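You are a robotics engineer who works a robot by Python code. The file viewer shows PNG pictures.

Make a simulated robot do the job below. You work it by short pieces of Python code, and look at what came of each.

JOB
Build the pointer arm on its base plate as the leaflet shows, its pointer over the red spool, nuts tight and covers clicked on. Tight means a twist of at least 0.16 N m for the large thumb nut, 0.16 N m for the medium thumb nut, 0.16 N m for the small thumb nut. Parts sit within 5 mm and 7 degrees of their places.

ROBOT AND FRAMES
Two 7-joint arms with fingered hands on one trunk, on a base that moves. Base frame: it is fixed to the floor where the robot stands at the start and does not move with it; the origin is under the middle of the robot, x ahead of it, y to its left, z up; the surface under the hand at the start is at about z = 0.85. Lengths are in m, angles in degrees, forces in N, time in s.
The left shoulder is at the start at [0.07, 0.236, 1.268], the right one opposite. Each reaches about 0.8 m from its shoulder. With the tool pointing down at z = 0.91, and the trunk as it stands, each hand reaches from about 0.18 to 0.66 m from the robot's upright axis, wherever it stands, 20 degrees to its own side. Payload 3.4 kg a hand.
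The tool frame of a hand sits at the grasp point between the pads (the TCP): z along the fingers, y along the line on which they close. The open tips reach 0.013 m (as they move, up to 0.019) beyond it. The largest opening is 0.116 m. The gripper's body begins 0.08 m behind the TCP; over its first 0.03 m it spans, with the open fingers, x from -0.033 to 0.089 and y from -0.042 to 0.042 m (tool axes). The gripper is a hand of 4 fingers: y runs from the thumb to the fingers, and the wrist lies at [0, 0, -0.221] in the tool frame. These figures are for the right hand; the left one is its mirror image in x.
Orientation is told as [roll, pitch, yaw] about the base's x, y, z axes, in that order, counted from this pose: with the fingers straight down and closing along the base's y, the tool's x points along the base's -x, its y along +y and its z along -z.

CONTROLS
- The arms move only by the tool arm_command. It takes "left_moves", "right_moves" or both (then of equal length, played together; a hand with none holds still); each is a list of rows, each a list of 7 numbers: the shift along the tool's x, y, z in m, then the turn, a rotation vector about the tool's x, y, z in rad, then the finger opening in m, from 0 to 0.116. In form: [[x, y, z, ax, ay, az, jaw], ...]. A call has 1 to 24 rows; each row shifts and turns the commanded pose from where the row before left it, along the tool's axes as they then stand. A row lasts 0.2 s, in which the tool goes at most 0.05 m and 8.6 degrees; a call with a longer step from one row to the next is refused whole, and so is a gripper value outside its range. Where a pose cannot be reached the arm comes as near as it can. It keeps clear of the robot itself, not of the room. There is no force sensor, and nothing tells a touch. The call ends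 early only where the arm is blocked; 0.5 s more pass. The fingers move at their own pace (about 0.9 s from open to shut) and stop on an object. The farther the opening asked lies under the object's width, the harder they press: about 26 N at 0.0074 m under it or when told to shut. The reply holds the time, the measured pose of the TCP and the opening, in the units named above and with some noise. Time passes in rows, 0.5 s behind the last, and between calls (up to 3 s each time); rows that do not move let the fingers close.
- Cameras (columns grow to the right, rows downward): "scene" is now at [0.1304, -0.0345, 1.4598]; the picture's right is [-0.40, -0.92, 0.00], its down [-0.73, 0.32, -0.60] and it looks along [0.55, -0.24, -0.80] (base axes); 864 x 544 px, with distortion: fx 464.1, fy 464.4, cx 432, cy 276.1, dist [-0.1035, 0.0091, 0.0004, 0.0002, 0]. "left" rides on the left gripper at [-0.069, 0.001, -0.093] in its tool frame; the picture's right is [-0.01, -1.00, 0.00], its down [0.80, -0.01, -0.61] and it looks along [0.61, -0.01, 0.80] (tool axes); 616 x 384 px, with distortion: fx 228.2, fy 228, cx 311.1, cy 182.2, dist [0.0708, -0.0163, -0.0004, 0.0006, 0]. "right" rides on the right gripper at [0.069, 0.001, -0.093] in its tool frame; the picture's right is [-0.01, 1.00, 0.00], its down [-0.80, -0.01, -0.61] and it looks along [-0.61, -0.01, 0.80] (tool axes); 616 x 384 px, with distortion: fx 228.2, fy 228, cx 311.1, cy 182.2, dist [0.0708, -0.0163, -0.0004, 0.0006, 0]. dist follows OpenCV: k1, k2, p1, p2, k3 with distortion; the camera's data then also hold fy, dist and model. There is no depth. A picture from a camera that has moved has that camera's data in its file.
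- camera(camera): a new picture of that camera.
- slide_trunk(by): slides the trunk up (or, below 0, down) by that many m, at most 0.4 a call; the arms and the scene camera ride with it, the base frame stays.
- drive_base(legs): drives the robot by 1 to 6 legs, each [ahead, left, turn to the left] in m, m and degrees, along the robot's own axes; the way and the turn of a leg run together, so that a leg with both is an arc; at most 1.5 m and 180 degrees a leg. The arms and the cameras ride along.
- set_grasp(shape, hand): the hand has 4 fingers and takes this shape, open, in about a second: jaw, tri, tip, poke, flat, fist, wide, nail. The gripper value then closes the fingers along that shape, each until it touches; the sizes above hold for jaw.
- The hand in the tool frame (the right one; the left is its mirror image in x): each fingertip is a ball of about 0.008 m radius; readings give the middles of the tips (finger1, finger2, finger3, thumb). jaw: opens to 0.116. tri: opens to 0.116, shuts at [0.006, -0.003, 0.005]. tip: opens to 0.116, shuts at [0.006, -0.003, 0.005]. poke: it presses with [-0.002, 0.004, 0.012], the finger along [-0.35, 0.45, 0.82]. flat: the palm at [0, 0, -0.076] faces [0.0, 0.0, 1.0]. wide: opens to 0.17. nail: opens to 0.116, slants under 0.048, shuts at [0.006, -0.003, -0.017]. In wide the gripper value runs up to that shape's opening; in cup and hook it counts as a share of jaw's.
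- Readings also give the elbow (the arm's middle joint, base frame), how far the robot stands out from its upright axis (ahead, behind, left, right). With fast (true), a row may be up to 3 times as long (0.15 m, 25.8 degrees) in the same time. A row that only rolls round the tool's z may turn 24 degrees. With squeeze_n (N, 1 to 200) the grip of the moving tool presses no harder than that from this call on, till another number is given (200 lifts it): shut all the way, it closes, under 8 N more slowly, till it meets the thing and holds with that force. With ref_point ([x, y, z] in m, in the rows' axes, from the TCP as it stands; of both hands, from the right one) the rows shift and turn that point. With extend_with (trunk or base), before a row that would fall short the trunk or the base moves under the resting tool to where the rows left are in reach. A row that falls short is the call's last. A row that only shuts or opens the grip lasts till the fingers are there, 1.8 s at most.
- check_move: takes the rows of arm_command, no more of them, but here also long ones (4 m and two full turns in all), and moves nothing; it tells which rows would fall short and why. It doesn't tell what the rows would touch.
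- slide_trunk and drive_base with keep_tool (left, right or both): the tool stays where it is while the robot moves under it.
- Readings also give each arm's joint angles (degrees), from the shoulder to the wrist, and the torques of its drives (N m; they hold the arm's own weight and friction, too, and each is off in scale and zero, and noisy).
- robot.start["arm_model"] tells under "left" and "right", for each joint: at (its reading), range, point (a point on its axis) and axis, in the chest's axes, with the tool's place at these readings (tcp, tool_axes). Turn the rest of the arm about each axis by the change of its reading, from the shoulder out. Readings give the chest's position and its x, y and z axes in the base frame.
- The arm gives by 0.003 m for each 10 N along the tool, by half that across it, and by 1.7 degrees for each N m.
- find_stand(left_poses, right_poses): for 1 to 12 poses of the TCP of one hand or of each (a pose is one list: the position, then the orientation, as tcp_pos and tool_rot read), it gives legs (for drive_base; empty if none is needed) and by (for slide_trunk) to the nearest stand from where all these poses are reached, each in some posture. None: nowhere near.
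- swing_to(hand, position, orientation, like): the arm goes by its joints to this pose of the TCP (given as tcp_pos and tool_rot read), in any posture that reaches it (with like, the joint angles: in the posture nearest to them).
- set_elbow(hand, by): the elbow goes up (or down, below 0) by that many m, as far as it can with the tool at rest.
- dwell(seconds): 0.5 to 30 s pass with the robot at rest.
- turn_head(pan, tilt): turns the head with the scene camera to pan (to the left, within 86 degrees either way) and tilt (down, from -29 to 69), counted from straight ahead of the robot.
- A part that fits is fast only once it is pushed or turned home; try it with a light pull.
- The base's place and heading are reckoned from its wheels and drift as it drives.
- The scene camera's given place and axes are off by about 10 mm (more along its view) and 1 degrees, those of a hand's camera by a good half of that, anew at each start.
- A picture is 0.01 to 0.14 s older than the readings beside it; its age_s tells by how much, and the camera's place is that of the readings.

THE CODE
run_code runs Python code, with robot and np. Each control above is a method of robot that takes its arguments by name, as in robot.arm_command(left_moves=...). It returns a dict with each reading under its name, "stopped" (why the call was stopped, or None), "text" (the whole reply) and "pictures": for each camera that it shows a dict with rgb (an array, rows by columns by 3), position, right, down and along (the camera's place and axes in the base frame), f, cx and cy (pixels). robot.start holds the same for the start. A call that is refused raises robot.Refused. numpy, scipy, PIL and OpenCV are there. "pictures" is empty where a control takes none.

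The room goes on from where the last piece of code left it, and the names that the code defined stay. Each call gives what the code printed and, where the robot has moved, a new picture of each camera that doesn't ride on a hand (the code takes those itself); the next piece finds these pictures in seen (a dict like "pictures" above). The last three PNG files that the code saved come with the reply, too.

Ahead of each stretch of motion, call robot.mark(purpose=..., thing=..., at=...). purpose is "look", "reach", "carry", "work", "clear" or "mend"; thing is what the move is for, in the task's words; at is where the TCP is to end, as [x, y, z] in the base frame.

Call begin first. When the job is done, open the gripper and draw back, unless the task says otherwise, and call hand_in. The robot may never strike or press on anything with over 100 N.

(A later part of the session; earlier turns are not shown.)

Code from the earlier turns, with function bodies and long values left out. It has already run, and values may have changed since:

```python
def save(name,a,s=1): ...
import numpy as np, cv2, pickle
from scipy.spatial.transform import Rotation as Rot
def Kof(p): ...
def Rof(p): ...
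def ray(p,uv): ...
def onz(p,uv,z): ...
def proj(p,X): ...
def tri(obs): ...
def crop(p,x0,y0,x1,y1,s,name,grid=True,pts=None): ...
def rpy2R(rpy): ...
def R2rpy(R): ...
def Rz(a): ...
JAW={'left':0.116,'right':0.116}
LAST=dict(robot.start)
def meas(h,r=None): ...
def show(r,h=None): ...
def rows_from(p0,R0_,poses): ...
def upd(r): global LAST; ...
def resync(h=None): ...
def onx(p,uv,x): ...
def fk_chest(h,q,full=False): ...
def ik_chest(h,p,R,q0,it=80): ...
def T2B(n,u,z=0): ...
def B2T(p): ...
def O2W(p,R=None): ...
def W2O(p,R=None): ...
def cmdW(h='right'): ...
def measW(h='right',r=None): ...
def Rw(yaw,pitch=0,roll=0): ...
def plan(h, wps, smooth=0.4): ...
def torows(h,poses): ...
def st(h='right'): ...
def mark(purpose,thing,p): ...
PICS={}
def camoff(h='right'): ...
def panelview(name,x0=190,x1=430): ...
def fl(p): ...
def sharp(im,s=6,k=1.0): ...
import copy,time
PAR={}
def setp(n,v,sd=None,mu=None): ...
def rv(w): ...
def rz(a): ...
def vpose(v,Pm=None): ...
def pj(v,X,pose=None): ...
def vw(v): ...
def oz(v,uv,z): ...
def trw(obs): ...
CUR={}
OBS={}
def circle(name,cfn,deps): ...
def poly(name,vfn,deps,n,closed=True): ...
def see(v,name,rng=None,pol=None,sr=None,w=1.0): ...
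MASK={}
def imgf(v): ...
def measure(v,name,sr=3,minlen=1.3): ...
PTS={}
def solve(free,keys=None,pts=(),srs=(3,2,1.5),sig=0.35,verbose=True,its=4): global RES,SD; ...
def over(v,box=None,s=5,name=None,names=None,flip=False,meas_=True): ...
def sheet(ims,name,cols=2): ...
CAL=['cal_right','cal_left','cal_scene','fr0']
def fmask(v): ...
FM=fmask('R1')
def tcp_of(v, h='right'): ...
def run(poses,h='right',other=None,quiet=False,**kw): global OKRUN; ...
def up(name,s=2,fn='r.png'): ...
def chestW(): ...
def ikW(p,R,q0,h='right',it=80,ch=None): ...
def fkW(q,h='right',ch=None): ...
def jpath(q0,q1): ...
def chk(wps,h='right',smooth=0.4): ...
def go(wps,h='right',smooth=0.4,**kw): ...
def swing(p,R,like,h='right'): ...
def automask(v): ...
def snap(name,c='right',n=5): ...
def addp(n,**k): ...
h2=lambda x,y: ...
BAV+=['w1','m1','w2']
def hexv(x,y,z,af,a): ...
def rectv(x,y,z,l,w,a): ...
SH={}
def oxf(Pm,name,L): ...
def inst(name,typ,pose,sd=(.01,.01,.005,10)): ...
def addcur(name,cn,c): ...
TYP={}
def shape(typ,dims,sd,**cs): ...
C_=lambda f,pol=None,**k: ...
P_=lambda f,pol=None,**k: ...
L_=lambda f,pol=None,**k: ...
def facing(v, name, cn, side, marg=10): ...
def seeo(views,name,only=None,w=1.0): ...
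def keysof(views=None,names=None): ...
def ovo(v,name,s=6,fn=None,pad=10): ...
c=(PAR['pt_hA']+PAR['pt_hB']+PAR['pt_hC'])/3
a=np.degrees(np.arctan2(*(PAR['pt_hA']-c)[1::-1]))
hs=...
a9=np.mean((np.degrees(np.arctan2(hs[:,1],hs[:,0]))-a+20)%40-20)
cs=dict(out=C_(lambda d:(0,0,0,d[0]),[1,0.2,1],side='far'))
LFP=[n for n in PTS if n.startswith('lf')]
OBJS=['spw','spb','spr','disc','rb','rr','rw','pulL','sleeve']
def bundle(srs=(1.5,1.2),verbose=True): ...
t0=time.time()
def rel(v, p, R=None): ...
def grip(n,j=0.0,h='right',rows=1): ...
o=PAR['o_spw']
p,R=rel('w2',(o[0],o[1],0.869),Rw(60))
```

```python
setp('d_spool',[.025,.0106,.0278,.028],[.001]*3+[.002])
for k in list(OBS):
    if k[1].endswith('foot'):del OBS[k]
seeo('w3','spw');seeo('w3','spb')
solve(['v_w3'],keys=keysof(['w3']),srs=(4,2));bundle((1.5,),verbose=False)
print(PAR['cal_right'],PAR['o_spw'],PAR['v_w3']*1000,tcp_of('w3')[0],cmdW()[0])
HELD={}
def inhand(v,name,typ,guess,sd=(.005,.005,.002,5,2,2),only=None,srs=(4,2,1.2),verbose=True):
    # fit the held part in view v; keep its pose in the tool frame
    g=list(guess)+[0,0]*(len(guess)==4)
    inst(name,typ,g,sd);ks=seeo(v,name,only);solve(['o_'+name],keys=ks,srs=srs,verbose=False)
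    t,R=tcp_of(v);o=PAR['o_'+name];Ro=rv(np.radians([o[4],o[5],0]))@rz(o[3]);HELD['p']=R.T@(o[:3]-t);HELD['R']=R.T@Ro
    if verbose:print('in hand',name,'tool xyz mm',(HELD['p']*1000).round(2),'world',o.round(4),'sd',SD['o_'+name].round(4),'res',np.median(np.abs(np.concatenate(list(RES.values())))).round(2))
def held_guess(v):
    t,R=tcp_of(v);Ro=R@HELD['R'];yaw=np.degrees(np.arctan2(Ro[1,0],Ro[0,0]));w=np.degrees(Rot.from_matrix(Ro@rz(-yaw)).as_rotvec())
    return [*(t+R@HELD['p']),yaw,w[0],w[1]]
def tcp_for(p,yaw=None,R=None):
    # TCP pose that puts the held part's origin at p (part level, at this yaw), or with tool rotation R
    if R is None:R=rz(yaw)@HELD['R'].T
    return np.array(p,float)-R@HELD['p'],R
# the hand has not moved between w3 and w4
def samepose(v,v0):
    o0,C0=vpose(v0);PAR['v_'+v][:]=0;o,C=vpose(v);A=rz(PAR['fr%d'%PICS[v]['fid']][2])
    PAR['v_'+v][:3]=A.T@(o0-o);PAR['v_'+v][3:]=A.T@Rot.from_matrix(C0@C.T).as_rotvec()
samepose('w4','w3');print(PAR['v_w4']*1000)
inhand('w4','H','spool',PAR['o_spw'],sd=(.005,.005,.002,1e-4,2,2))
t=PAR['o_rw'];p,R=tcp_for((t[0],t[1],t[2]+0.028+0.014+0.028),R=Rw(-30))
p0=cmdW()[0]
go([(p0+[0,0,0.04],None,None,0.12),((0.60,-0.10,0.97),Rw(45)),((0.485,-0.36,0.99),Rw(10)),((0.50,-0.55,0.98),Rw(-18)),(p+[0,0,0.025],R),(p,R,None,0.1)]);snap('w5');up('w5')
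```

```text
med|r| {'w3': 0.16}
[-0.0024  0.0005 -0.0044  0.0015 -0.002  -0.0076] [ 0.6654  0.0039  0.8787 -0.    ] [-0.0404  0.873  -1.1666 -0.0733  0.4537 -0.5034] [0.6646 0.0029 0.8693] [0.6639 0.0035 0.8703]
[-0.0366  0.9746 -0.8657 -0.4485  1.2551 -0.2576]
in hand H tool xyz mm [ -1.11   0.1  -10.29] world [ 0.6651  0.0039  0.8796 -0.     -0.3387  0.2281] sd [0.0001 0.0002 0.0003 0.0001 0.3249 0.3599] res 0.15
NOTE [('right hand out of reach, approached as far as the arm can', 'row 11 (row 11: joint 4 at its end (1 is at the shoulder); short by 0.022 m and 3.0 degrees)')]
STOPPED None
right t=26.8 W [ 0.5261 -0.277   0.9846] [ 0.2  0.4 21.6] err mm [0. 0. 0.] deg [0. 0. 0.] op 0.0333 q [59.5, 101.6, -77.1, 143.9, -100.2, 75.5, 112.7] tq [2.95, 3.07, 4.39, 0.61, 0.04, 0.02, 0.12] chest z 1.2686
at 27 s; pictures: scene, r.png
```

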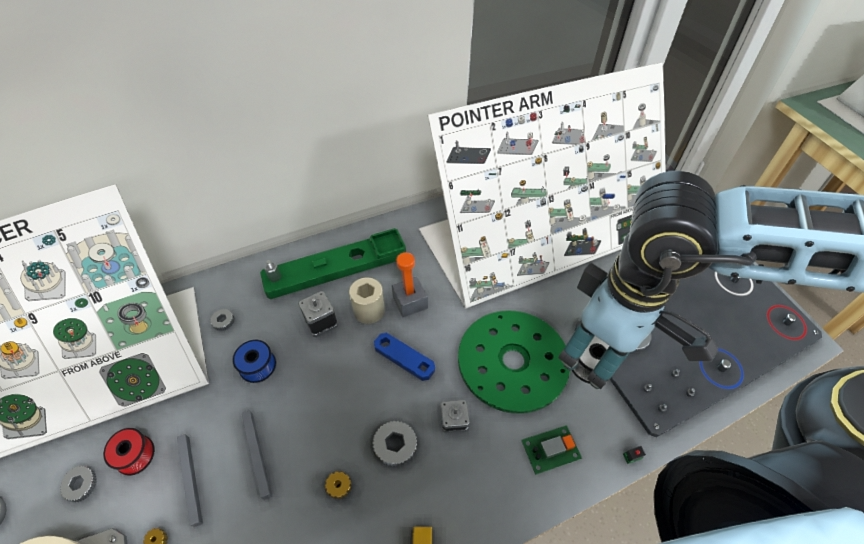

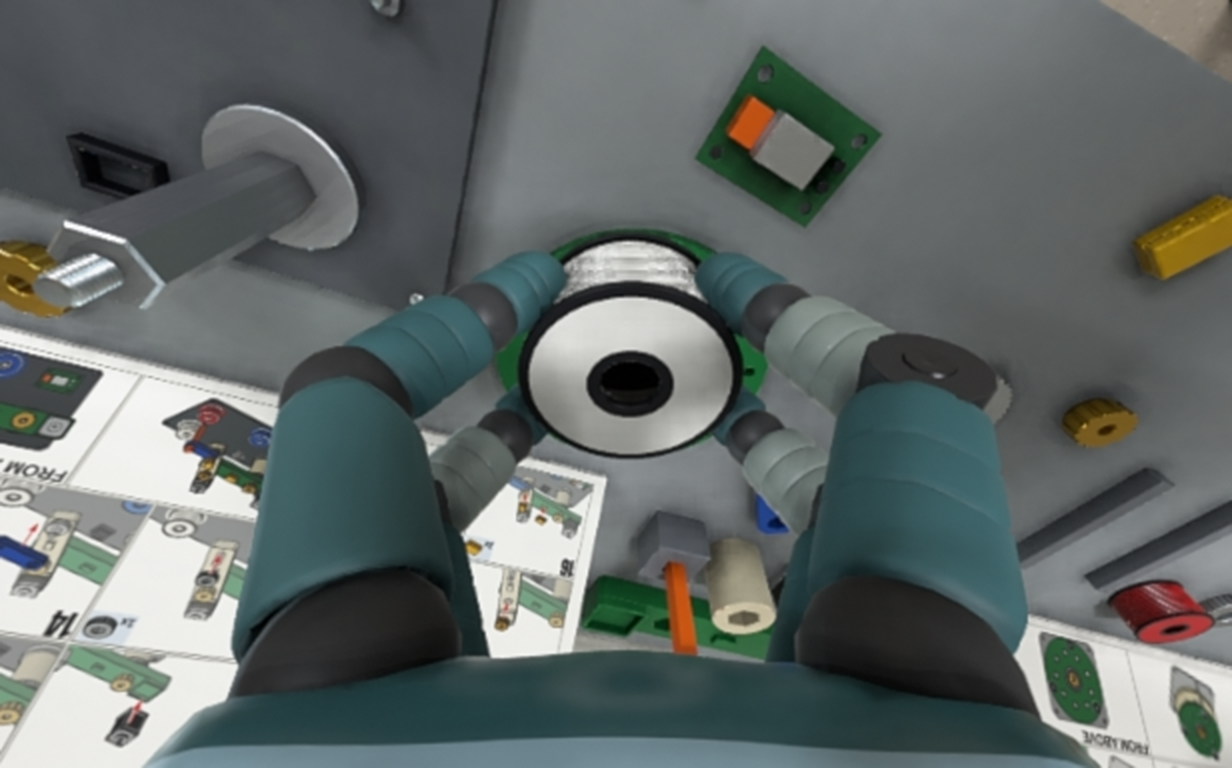

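```python
def shoulderW():
    cp,cR=chestW();return cp+cR@np.array([0.0668,-0.2347,0.0005])
def wdist(p,R): return np.linalg.norm(np.array(p)-0.2214*R[:,2]-shoulderW())
print(wdist(*cmdW()),[ (q4,round(np.linalg.norm(np.subtract(*fk_chest('right',[0,60,0,q4,0,0,0],True)[2][[5,1]])),3)) for q4 in(2,10,20,30,120,140,144)])
_chk=chk
def chk(wps,h='right',smooth=0.4):
    ok=True
    if h=='right':
        d=np.array([wdist(p,R) for p,R,j in plan(h,wps,smooth)]);d0=wdist(*cmdW())
        if d.min()<min(0.245,d0-0.001) or d.max()>0.583:print('wrist distance',d.round(3));ok=False
    return _chk(wps,h,smooth) and ok
go([((0.565,-0.33,1.025),Rw(13)),((0.575,-0.52,1.02),Rw(-12)),(p+[0,0,0.025],R),(p,R,None,0.1)]);snap('w6');up('w6')
```

```text
0.24072694416578833 [(2, np.float64(0.578)), (10, np.float64(0.58)), (20, np.float64(0.578)), (30, np.float64(0.572)), (120, np.float64(0.339)), (140, np.float64(0.253)), (144, np.float64(0.235))]
right t=31.2 W [ 0.5787 -0.6628  0.9159] [  0.2   0.2 -30.1] err mm [-1.   3.1 -2.7] deg [ 0.27  0.07 -0.1 ] op 0.0331 q [57.2, 81.3, -81.1, 43.2, -75.4, 70.7, 79.1] tq [5.28, 7.62, 4.08, -1.53, 0.16, 0.08, 0.12] chest z 1.2669
at 31 s; pictures: scene, r.png
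```

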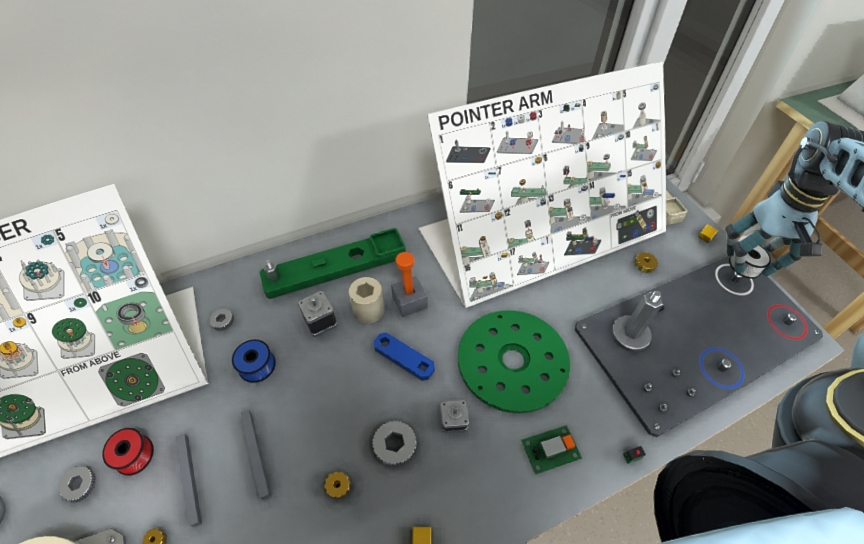

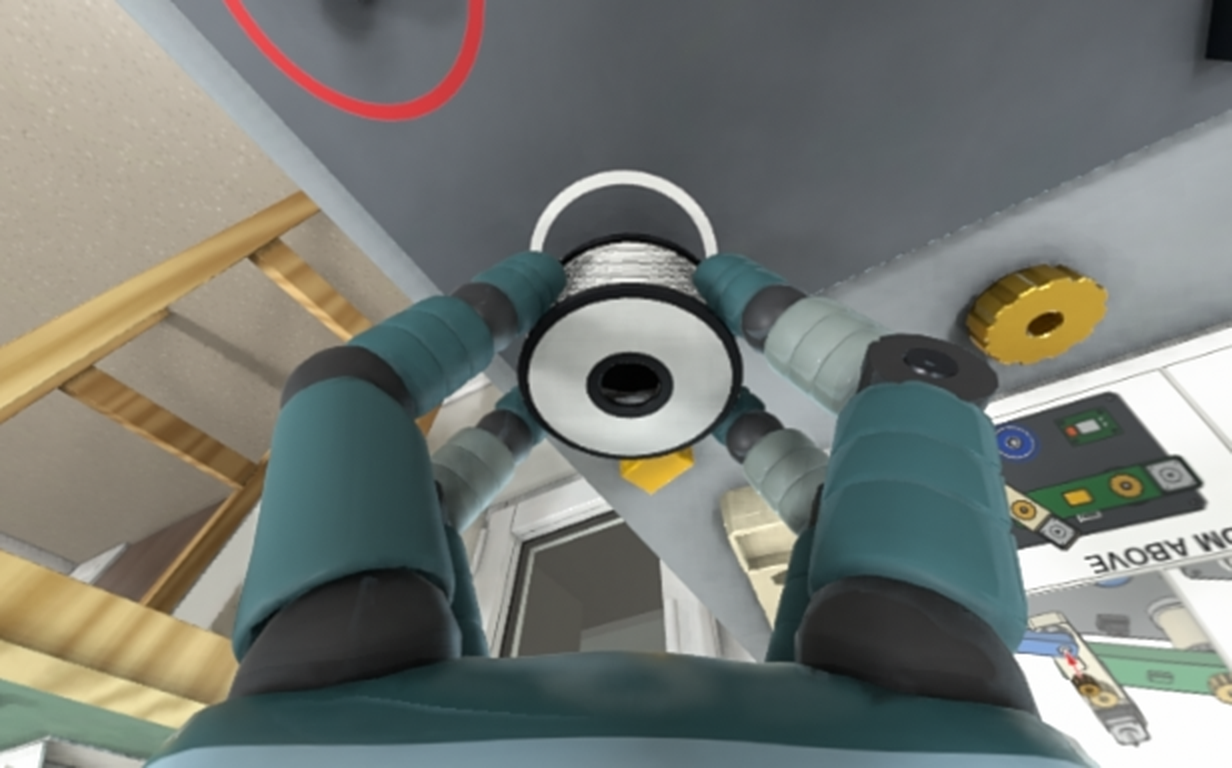

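```python
RC={'rb':np.array([-.3,0,1]),'rr':np.array([1,-.4,-.4]),'rw':np.array([1,1,1.])}
def seering(v,n,half=None):
    seeo(v,n);o=vpose(v)[0];c=PAR['o_'+n];a=np.degrees(np.arctan2(o[1]-c[1],o[0]-c[0]))
    for e,s in(('.out',-1),('.inn',1)):
        OBS[(v,n+e)]['pol']=s*RC[n]
        if half:OBS[(v,n+e)]['rng']=[(a-half,a+half)]
seering('w6','rw',70);seering('w6','rr')
solve(['v_w6'],keys=keysof(['w6']),srs=(5,3,1.5));bundle((1.5,),verbose=False)
print(PAR['cal_right'],PAR['o_rw'],PAR['o_rr'],PAR['v_w6']*1000,tcp_of('w6')[0],cmdW()[0])
inhand('w6','H','spool',held_guess('w6'),sd=(.005,.005,.001,1e-4,2,2))
over('w6',(100,0,400,240),4,'a.png')
```

```text
med|r| {'w6': 0.34}
[-0.0025  0.0002 -0.0042  0.0012 -0.0018 -0.0079] [ 0.581  -0.667   0.8581  0.    ] [ 0.4754 -0.6854  0.8587 -0.    ] [-0.039   0.2257  0.0395  0.2833 -0.2271  0.5066] [ 0.5791 -0.6646  0.9162] [ 0.5798 -0.6659  0.9186]
in hand H tool xyz mm [ -1.26  -0.17 -10.13] world [  0.5802  -0.6654   0.9264 -89.8812   0.3457   0.164 ] sd [0.0002 0.0001 0.0003 0.0001 0.3528 0.3302] res 0.14
at 31 s; pictures: a.png
```

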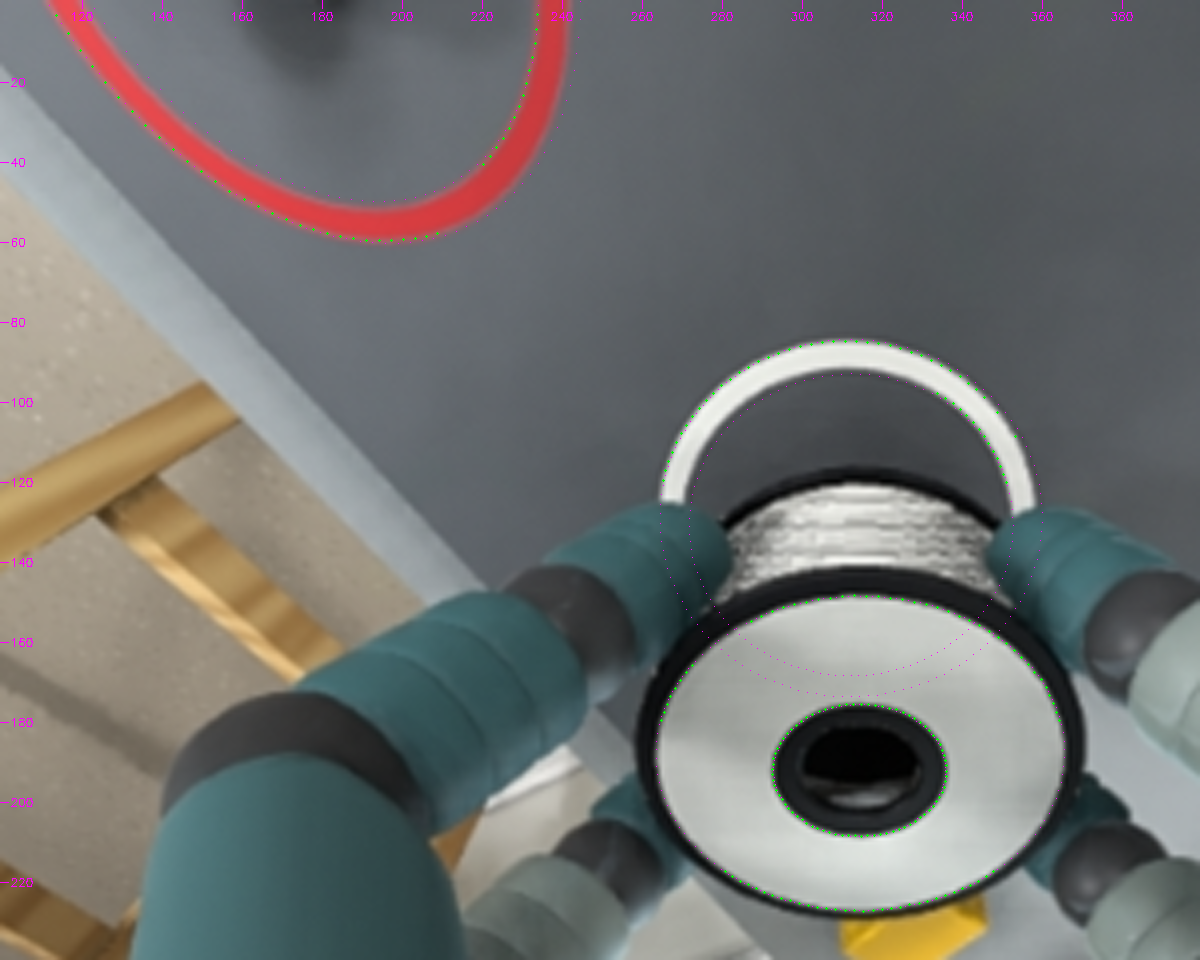

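```python
shape('ring',[.0348,.0293,.0068,.014,.034,.0302],[.003,.003,.001,.004,.002,.002],out=C_(lambda d:(0,0,0,d[0]),-1),inn=C_(lambda d:(0,0,0,d[1]),1),peg=C_(lambda d:(0,0,d[3],d[2]),-1,opt=1),
      outN=C_(lambda d:(0,0,0,d[4]),-1,opt=1),innN=C_(lambda d:(0,0,0,d[5]),1,opt=1))
for n in RC:inst(n,'ring',PAR['o_'+n],(.01,.01,.005,1e-4))
def seering(v,n,half=None):
    for k in keysof([v],[n]):del OBS[k]
    seeo(v,n,['outN','innN']);o=vpose(v)[0];c=PAR['o_'+n];a=np.degrees(np.arctan2(o[1]-c[1],o[0]-c[0]))
    for e,s in(('.outN',-1),('.innN',1)):
        OBS[(v,n+e)]['pol']=s*RC[n]
        if half:OBS[(v,n+e)]['rng']=[(a-half,a+half)]
seering('w6','rw',80);seering('w6','rr')
solve(['v_w6','d_ring'],keys=keysof(['w6']),srs=(4,2));bundle((2,1.5,),verbose=False)
print(PAR['cal_right'],PAR['d_ring'],PAR['o_rw'],PAR['o_rr'],PAR['o_rb'],PAR['v_w6']*1000,tcp_of('w6')[0],cmdW()[0],[np.abs(x).mean().round(2) for k,x in RES.items() if k[0]=='w6'])
inhand('w6','H','spool',held_guess('w6'),sd=(.005,.005,.001,1e-4,2,2))
over('w6',(100,0,400,240),4,'a.png')
```

```text
med|r| {'w6': 0.21}
d_ring [0.0348 0.0293 0.0068 0.014  0.0342 0.0302] sd [0.003 0.003 0.001 0.004 0.    0.   ]
[-0.0024  0.0006 -0.0047  0.0015 -0.0021 -0.0075] [0.0348 0.0293 0.0068 0.014  0.0342 0.0302] [ 0.5808 -0.6673  0.858   0.    ] [ 0.4752 -0.6866  0.8578 -0.    ] [ 0.4646 -0.5157  0.8585 -0.    ] [ 0.1576  0.436   0.2744  0.2651 -0.0503  0.1447] [ 0.5793 -0.6643  0.9165] [ 0.5798 -0.6659  0.9186] [np.float64(0.06), np.float64(0.05), np.float64(0.05), np.float64(0.05)]
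in hand H tool xyz mm [ -1.35  -0.08 -10.54] world [  0.5804  -0.6651   0.927  -89.9025   0.3167   0.1271] sd [0.0002 0.0001 0.0003 0.0001 0.3528 0.3299] res 0.13
at 31 s; pictures: a.png
```

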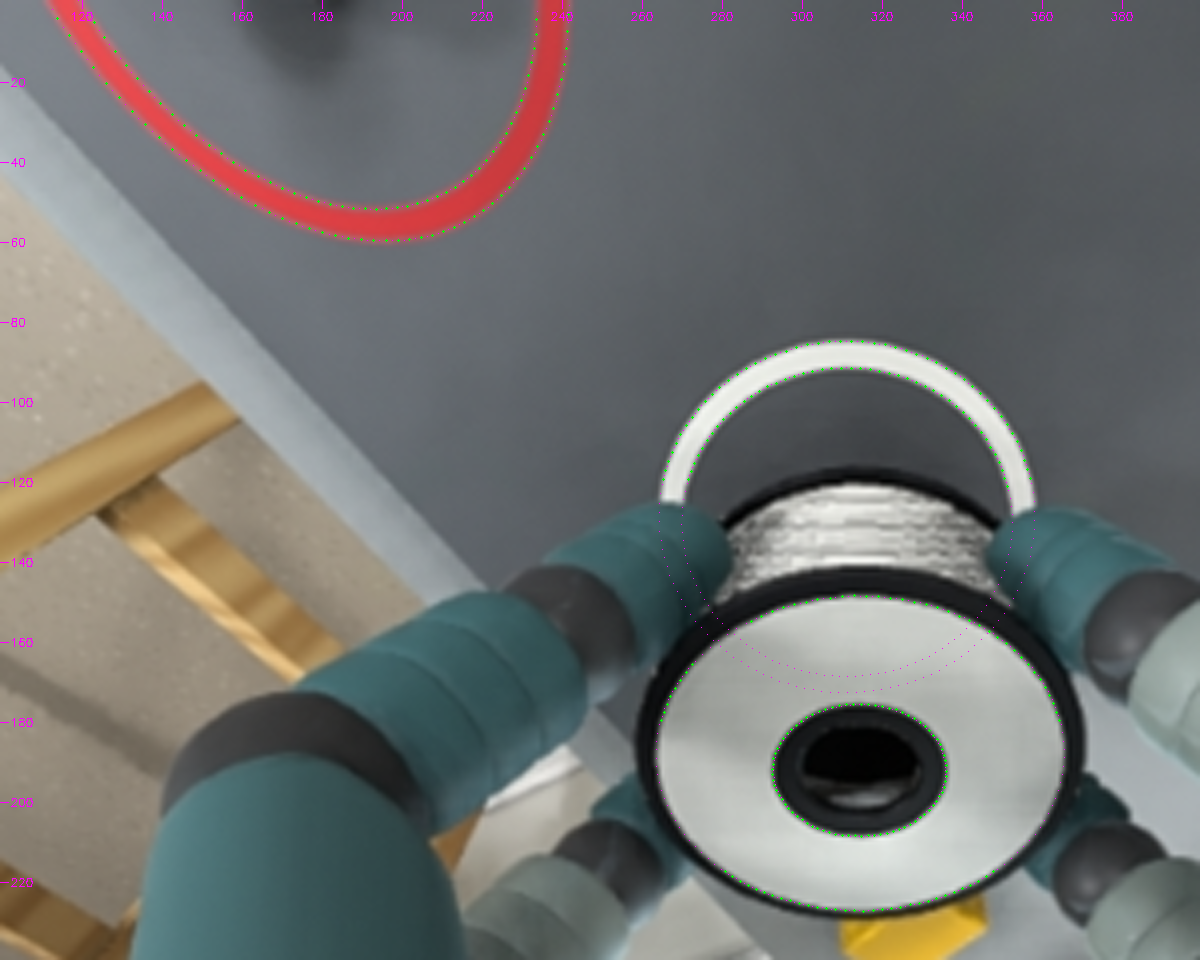

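```python
def shift(d,v=0.06,R=None,jaw=None,**k):
    return go([(cmdW()[0]+np.array(d),R,jaw,v)],smooth=0.2,**k)
d=PAR['o_rw'][:3]+[0,0,0.029+0.019]-PAR['o_H'][:3];print(d);shift(d)
snap('w7');seering('w7','rw',62);seering('w7','rr');solve(['v_w7'],keys=keysof(['w7']),srs=(4,2,1.5))
print(PAR['v_w7']*1000,tcp_of('w7')[0]-cmdW()[0])
inhand('w7','H','spool',held_guess('w7'),sd=(.005,.005,.001,1e-4,2,2));print('off',(PAR['o_H'][:3]-PAR['o_rw'][:3])*1000)
over('w7',(100,0,400,240),4,'a.png')
```

```text
[ 0.0004 -0.0022 -0.021 ]
right t=32.5 W [ 0.5785 -0.6657  0.8953] [  0.2   0.2 -30.1] err mm [-1.7  2.3 -2.3] deg [ 0.27  0.07 -0.1 ] op 0.0331 q [54.7, 77.6, -81.4, 37.6, -72.9, 68.8, 76.2] tq [6.03, 7.25, 3.59, -1.88, 0.04, 0.05, 0.11] chest z 1.2669
med|r| {'w7': 0.06}
[-0.0824  0.4988 -0.4256  0.7635 -0.3225 -0.4371] [-0.001   0.0016 -0.0025]
in hand H tool xyz mm [ -1.34  -0.08 -10.59] world [  0.5803  -0.6673   0.9057 -89.9626   0.3756   0.3333] sd [0.0002 0.0001 0.0003 0.0001 0.3524 0.33  ] res 0.13
off [-0.4621  0.0669 47.6524]
at 33 s; pictures: scene, a.png
```

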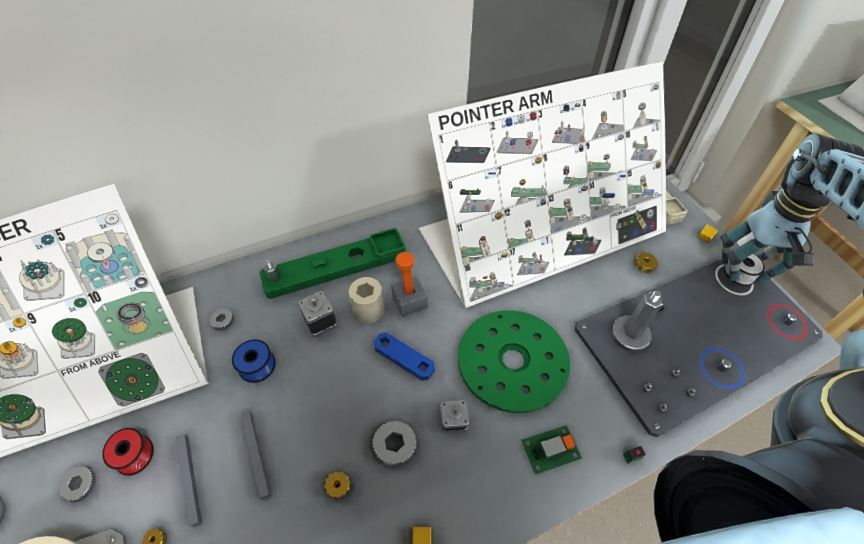

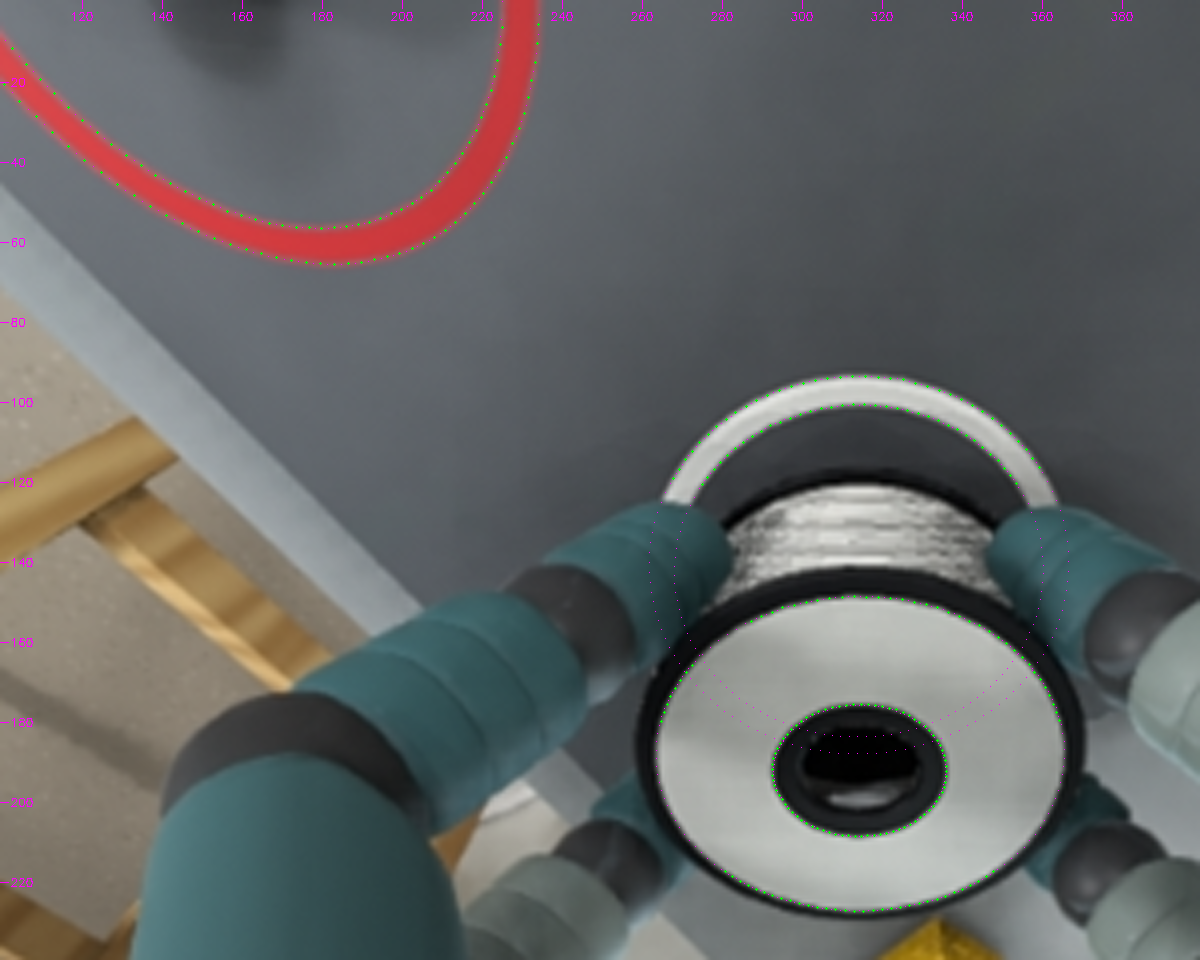

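```python
shift([0.0004,0,-0.0187],v=0.03)
snap('w8');seering('w8','rw',40);seering('w8','rr');solve(['v_w8'],keys=keysof(['w8']),srs=(4,2,1.5))
print(PAR['v_w8']*1000,tcp_of('w8')[0]-cmdW()[0])
inhand('w8','H','spool',held_guess('w8'),sd=(.005,.005,.003,1e-4,2,2));print('off',(PAR['o_H'][:3]-PAR['o_rw'][:3])*1000)
over('w8',(100,0,400,240),4,'a.png')
```

```text
right t=34.2 W [ 0.579  -0.6668  0.8793] [  0.1   0.1 -30.1] err mm [-1.5  1.3  0.4] deg [ 0.14  0.04 -0.1 ] op 0.0331 q [52.7, 74.2, -81.3, 32.7, -71.2, 67.4, 74.0] tq [6.07, 7.21, 2.88, -1.54, -0.01, 0.08, 0.15] chest z 1.2679
med|r| {'w8': 0.07}
[ 0.7618 -0.9091 -0.7973  0.0282 -1.1639 -0.4063] [-0.0009  0.002  -0.0007]
in hand H tool xyz mm [ -1.28  -0.03 -10.76] world [  0.5807  -0.6667   0.8889 -89.9736   0.072    0.203 ] sd [0.0002 0.0001 0.0003 0.0001 0.3582 0.3364] res 0.14
off [-0.0287  0.6042 30.9007]
at 34 s; pictures: scene, a.png
```

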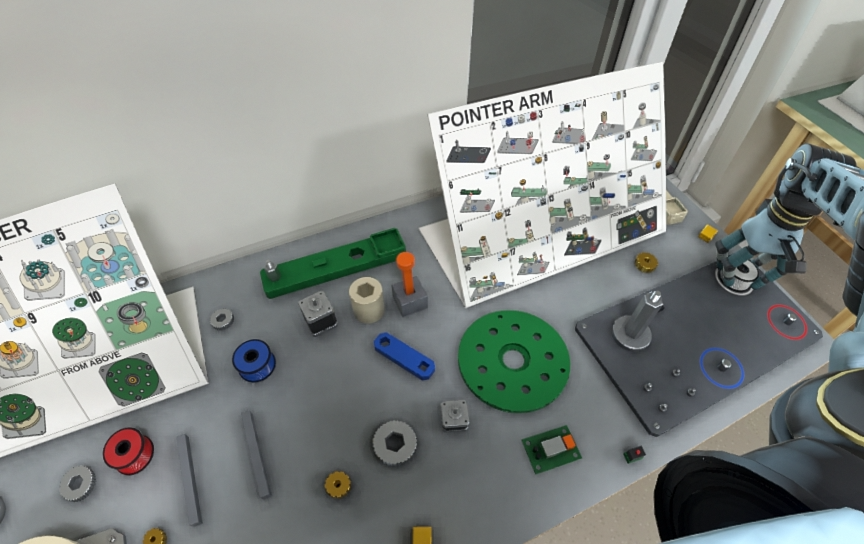

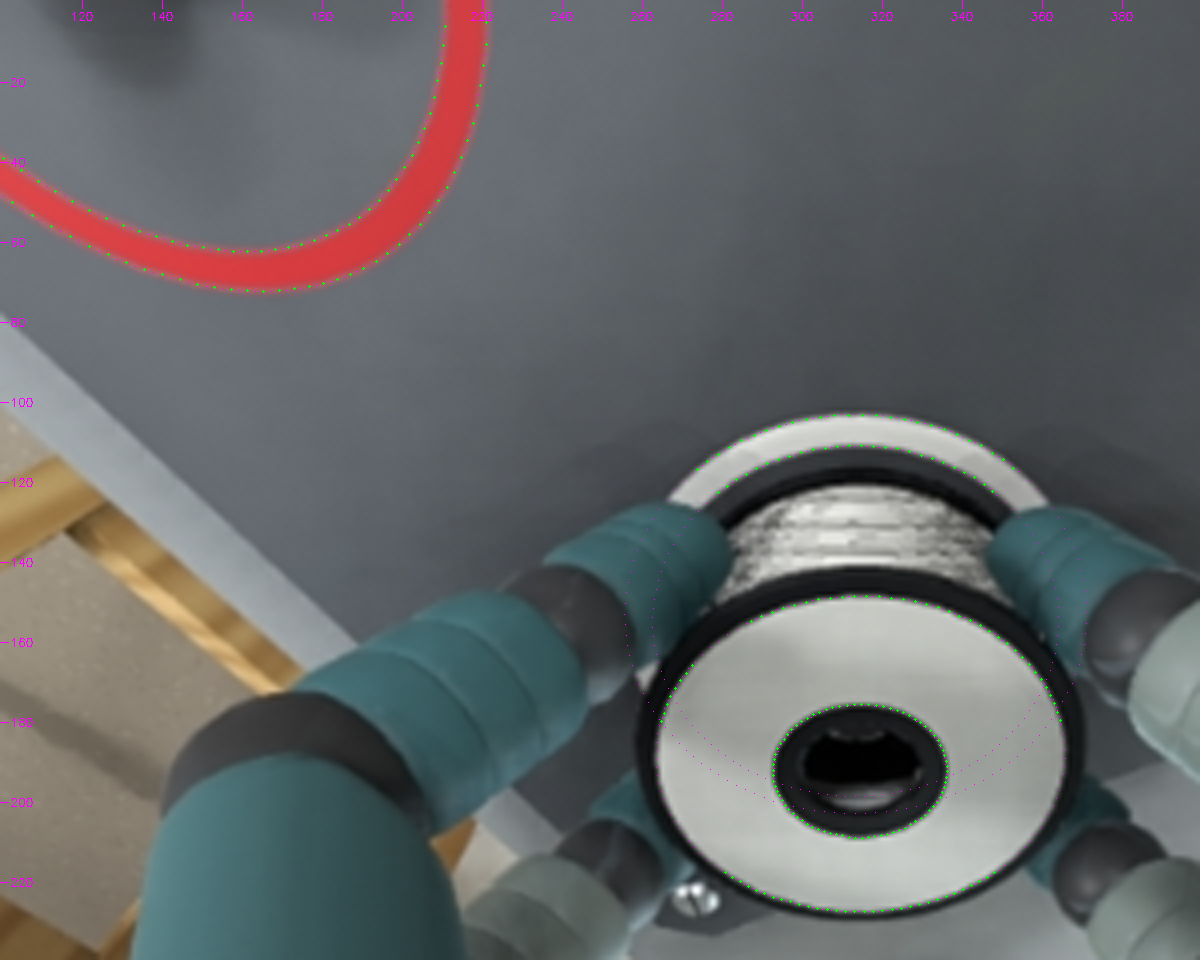

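```python
print('leaflet2 corner',trw([('S1',(207,385)),('L1',(279.5,49.5)),('w1',h2(694,467)),('w2',h2(640,521))]),trw([('S1',(115,185)),('S0',(177,69))]))
mark('clear','white spool',cmdW()[0]+[0,0,0.06])
def release(j,n=None):
    kw={} if n is None else dict(squeeze_n=n)
    r=upd(robot.arm_command(right_moves=[[0,0,0,0,0,0,j]],**kw));JAW['right']=j;return r
release(0.068)
o=PAR['o_spb'];p0=cmdW()[0]
mark('reach','blue spool',(o[0],o[1],0.869))
go([(p0+[0,0,0.05],None,None,0.15),((0.585,-0.53,1.02),Rw(-12)),((0.60,-0.30,1.03),Rw(20)),((0.72,0.07,0.99),Rw(72),0.072),((o[0],o[1],0.93),Rw(78),0.072,0.15)]);snap('b1');up('b1')
```

```text
leaflet2 corner (array([0.7612, 0.1891, 0.8507]), [array([ 0.1, -0.8]), array([ 0.2, -0.7]), array([ 0.7, -0.1]), array([ 0.7, -0.2])]) (array([0.9093, 0.1855, 1.1127]), [array([ 0.1, -0. ]), array([-0.1, -0. ])])
right t=41.7 W [0.7648 0.117  0.9295] [ 0.1  0.1 78. ] err mm [ 1.4  2.2 -0.5] deg [-0.08  0.12 -0.  ] op 0.0704 q [73.4, -8.4, -85.8, 47.6, -106.6, 83.8, 68.3] tq [13.64, -2.48, 4.25, 0.74, 0.06, 0.01, 0.06] chest z 1.2667
at 42 s; pictures: scene, r.png
```

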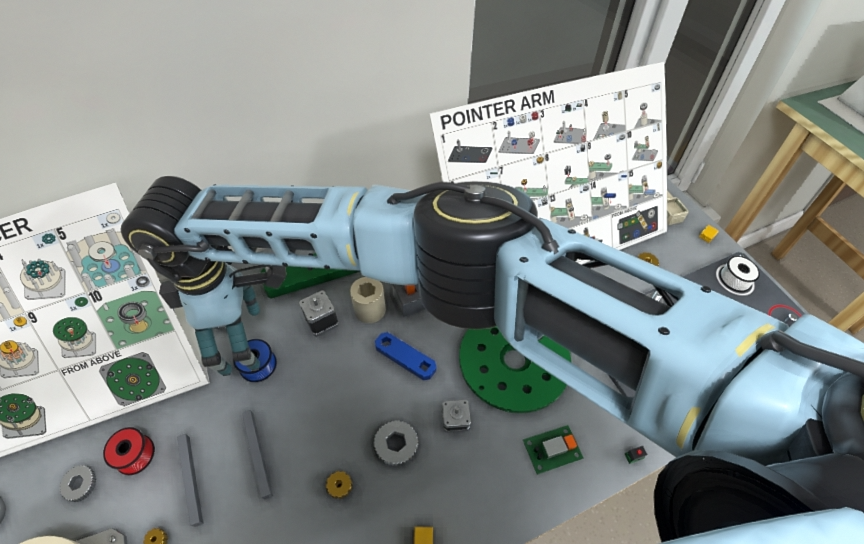

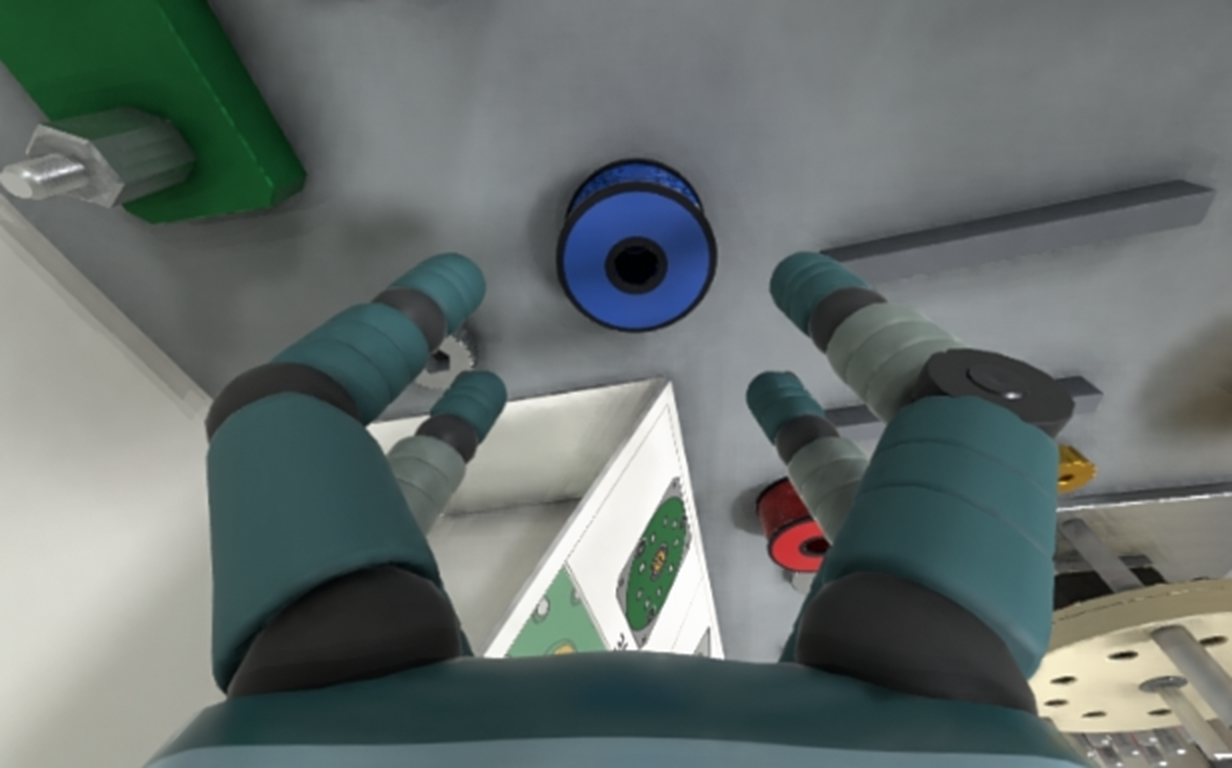

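```python
OBJS.remove('spw') if False else None
seeo('b1','spb');solve(['v_b1'],keys=keysof(['b1']),srs=(4,2),verbose=False);bundle((1.5,),verbose=False)
o=PAR['o_spb'];print(o,PAR['v_b1']*1000,tcp_of('b1')[0]-cmdW()[0])
p,R=rel('b1',(o[0],o[1],0.869),Rw(78))
go([(p+[0,0,0.025],R,None,0.12),(p,R,None,0.08)])
t=PAR['o_rb'];mark('carry','blue spool',(t[0],t[1],0.879))
grip(12);snap('b2')
inhand('b2','H','spool',PAR['o_spb'],sd=(.005,.005,.003,1e-4,2,2))
p,R=tcp_for((t[0],t[1],t[2]+0.031+0.014+0.012),R=Rw(-20))
p0=cmdW()[0]
go([(p0+[0,0,0.04],None,None,0.12),((0.69,0.02,0.98),Rw(66)),((0.575,-0.30,1.025),Rw(20)),((0.505,-0.46,1.01),Rw(-8)),(p+[0,0,0.04],R),(p,R,None,0.1)]);snap('b3');up('b3')
```

```text
[ 0.7624  0.1154  0.8783 -0.    ] [ 0.1375 -0.6229 -0.5612 -0.7249 -0.01   -0.1265] [ 0.0027  0.0029 -0.0025]
right t=44.1 W [0.7615 0.1131 0.8698] [-0.  -0.3 78. ] err mm [ 1.8  0.6 -1.7] deg [-0.01  0.    0.12] op 0.0704 q [67.9, -10.4, -88.7, 41.3, -108.6, 76.9, 65.6] tq [12.87, -2.19, 3.93, 1.35, 0.07, 0.16, 0.12] chest z 1.2667
right t=46.1 W [0.7612 0.1134 0.8696] [ 0.  -0.3 77.9] err mm [ 1.5  0.8 -1.9] deg [-0.01  0.    0.02] op 0.0347 q [67.9, -10.4, -88.7, 41.4, -108.6, 76.9, 65.7] tq [12.95, -2.8, 4.06, 1.21, 0.04, 0.11, 0.12] chest z 1.2667
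 tips [[0.0188, 0.0252, 0.0039], [-0.0184, 0.0261, 0.0049], [-0.0187, -0.0252, 0.0037], [0.0196, -0.0227, 0.0036]]
in hand H tool xyz mm [-1.28  0.44 -9.99] world [ 0.7619  0.1148  0.8794 -0.     -0.951  -0.3032] sd [0.0001 0.0002 0.0003 0.0001 0.3372 0.3583] res 0.21
right t=52.3 W [ 0.4625 -0.5146  0.9043] [  0.    0.3 -19.9] err mm [-0.6  0.6 -1.7] deg [0.1  0.28 0.1 ] op 0.0335 q [64.8, 116.9, -101.8, 108.4, -89.3, 54.0, 100.0] tq [0.61, 4.05, 5.25, -0.69, 0.11, 0.12, 0.08] chest z 1.2664
at 52 s; pictures: scene, r.png
```

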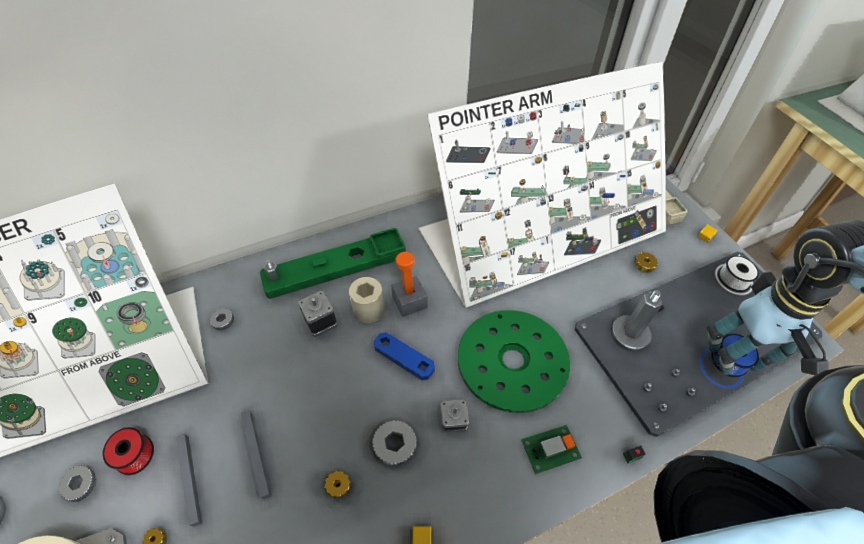

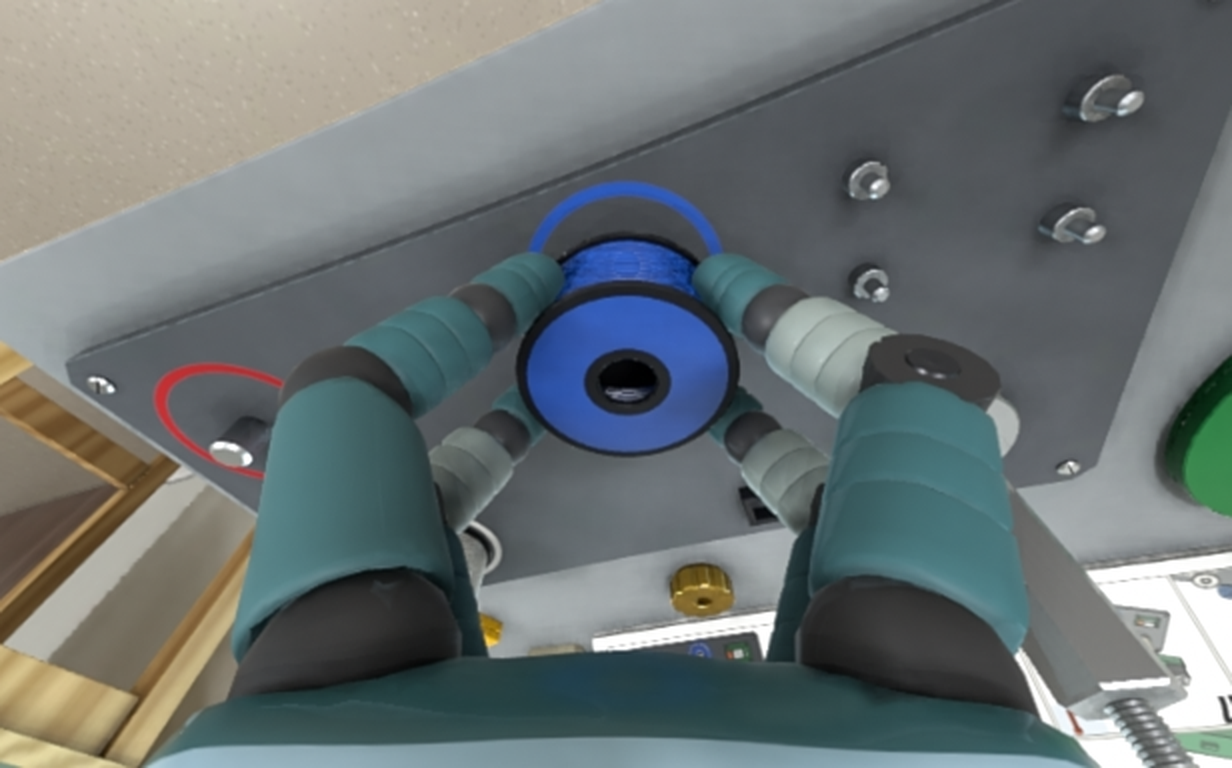

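```python
seering('b3','rb',75);seering('b3','rr');solve(['v_b3'],keys=keysof(['b3']),srs=(4,2,1.5));bundle((1.5,),verbose=False)
print(PAR['v_b3']*1000,tcp_of('b3')[0]-cmdW()[0],PAR['o_rb'],[np.abs(x).mean().round(2) for k,x in RES.items() if k[0]=='b3'])
inhand('b3','H','spool',held_guess('b3'),sd=(.005,.005,.001,1e-4,2,2));d=PAR['o_rb'][:3]+[0,0,0.031]-PAR['o_H'][:3];print('d',d*1000)
assert np.linalg.norm(d[:2])<0.004
p0=cmdW()[0]
go([(p0+[d[0],d[1],-0.007],None,None,0.03),(p0+d-[0,0,0.0005],None,None,0.035)],smooth=0.2)
snap('b4');seering('b4','rb',40);seering('b4','rr');solve(['v_b4'],keys=keysof(['b4']),srs=(4,2,1.5))
inhand('b4','H','spool',held_guess('b4'),sd=(.005,.005,.003,1e-4,2,2));print('off',(PAR['o_H'][:3]-PAR['o_rb'][:3])*1000)
over('b4',(60,40,600,260),2.5,'a.png')
```

```text
med|r| {'b3': 0.07}
[-0.5178 -0.1136  0.3936 -0.6419  0.4624 -0.0566] [-0.0003  0.0013 -0.0022] [ 0.4645 -0.5155  0.8586 -0.    ] [np.float64(0.05), np.float64(0.06), np.float64(0.13), np.float64(0.1)]
in hand H tool xyz mm [-1.06 -0.28 -9.36] world [  0.4637  -0.5145   0.9132 -97.8708   0.3299   0.6483] sd [0.0002 0.0001 0.0003 0.0001 0.3851 0.3212] res 0.21
d [  0.718   -0.9032 -23.6295]
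right t=54.0 W [ 0.463  -0.5137  0.879 ] [  0.    0.3 -19.9] err mm [-0.8  2.4 -2.9] deg [0.1  0.28 0.1 ] op 0.0335 q [63.8, 113.5, -104.9, 105.7, -89.7, 49.9, 100.5] tq [0.66, 4.37, 5.04, -0.41, 0.09, 0.04, 0.09] chest z 1.2664
med|r| {'b4': 0.08}
in hand H tool xyz mm [-1.05 -0.26 -9.32] world [  0.4645  -0.5154   0.8893 -97.9166   0.2051   0.4381] sd [0.0002 0.0001 0.0003 0.0001 0.3879 0.3268] res 0.23
off [ 0.0558  0.0647 30.6853]
at 54 s; pictures: scene, a.png
```

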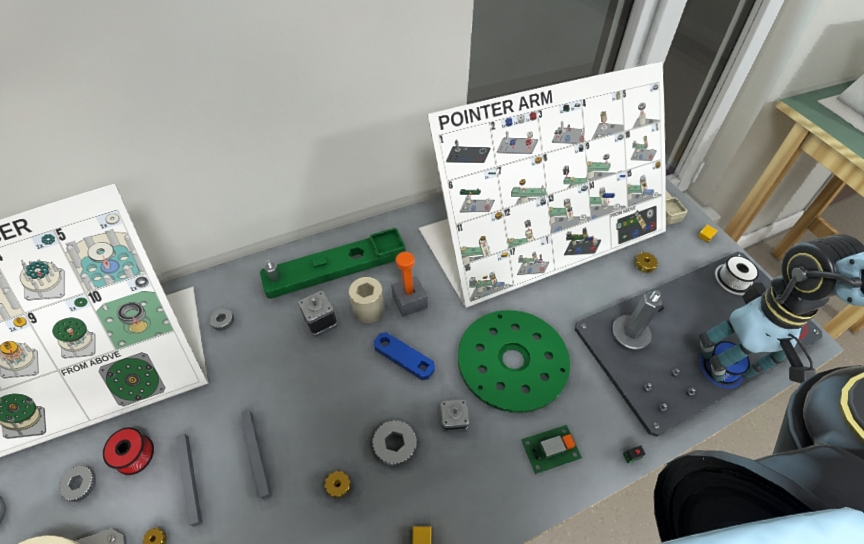

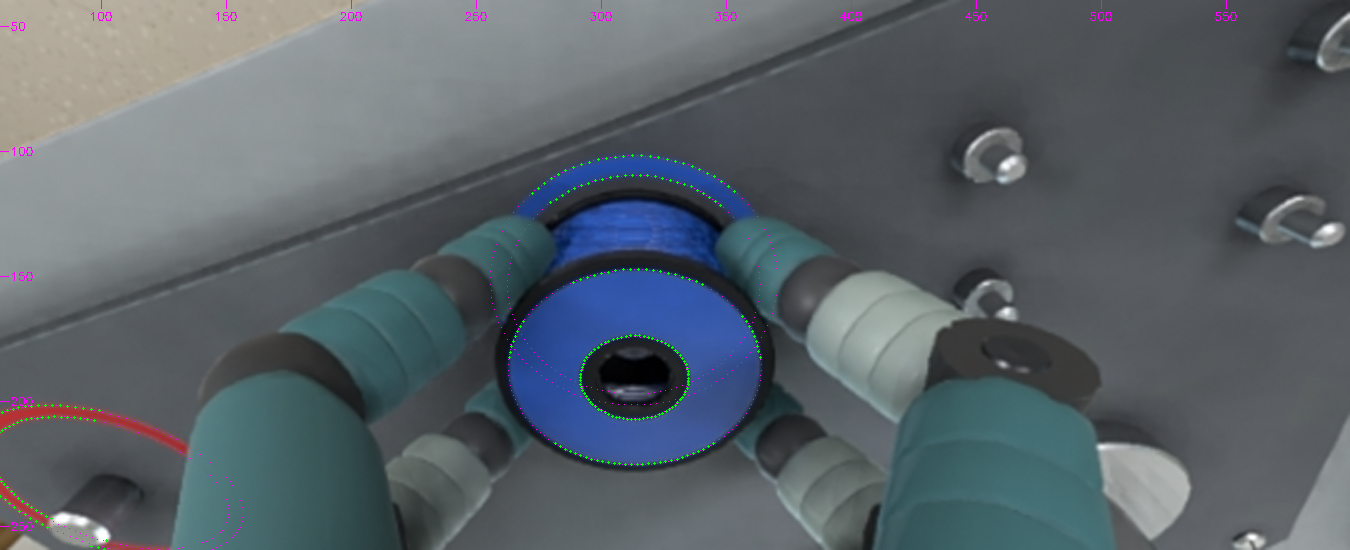

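```python
mark('clear','blue spool',cmdW()[0]+[0,0,0.06]);release(0.068)
p0=cmdW()[0];o=PAR['o_spr']
mark('reach','red spool',(o[0],o[1],0.869))
wl=[((0.50,0.55,1.15),Rw(35),None,0.06,10)];print(chk(wl,'left'))
wr=[(p0+[0,0,0.05],None,None,0.15),((0.505,-0.47,1.01),Rw(-12)),((0.575,-0.30,1.025),Rw(0)),((0.60,0.0,1.01),Rw(15)),((o[0]-0.064,o[1]-0.043,0.99),Rw(25),0.072)]
assert chk(wr)
run(plan('right',wr),other=plan('left',wl) if chk(wl,'left') else None);st('left');print(LAST['left_elbow'],LAST['robot x, y, heading'],O2W([*LAST['robot x, y, heading'][:2],0]))
snap('r0');snap('S3','scene');up('r0')
```

```text
17 rows (x1): left hand would fall short: row 1, 2, 3, 4, 5, 6, 7, 8, 9, 10, 11, 12, 13, 14, 15, 16 (row 1: joint 1, 6 at its end (1 is at the shoulder); short by 0.004 m and 0.0 degrees; another posture of the arm reaches the last pose; with extend_with the robot looks for a place from which the rows are in reach)
False
23 rows (x1): right hand would fall short: row 22, 23 (row 22: the arm would meet the robot's body; short by 0.012 m and 0.0 degrees; no clear posture reaches the last pose from here; it does with the base 0.071 m ahead and 0.071 to the left; it does with the tool turned by [14.0, 4.0, 0.0] degrees about the base axes; with extend_with the robot looks for a place from which the rows are in reach)
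Traceback (most recent call last):
  File "code33", line 7, in <module>
    assert chk(wr)
           ~~~^^^^
AssertionError
at 55 s; pictures: scene
```

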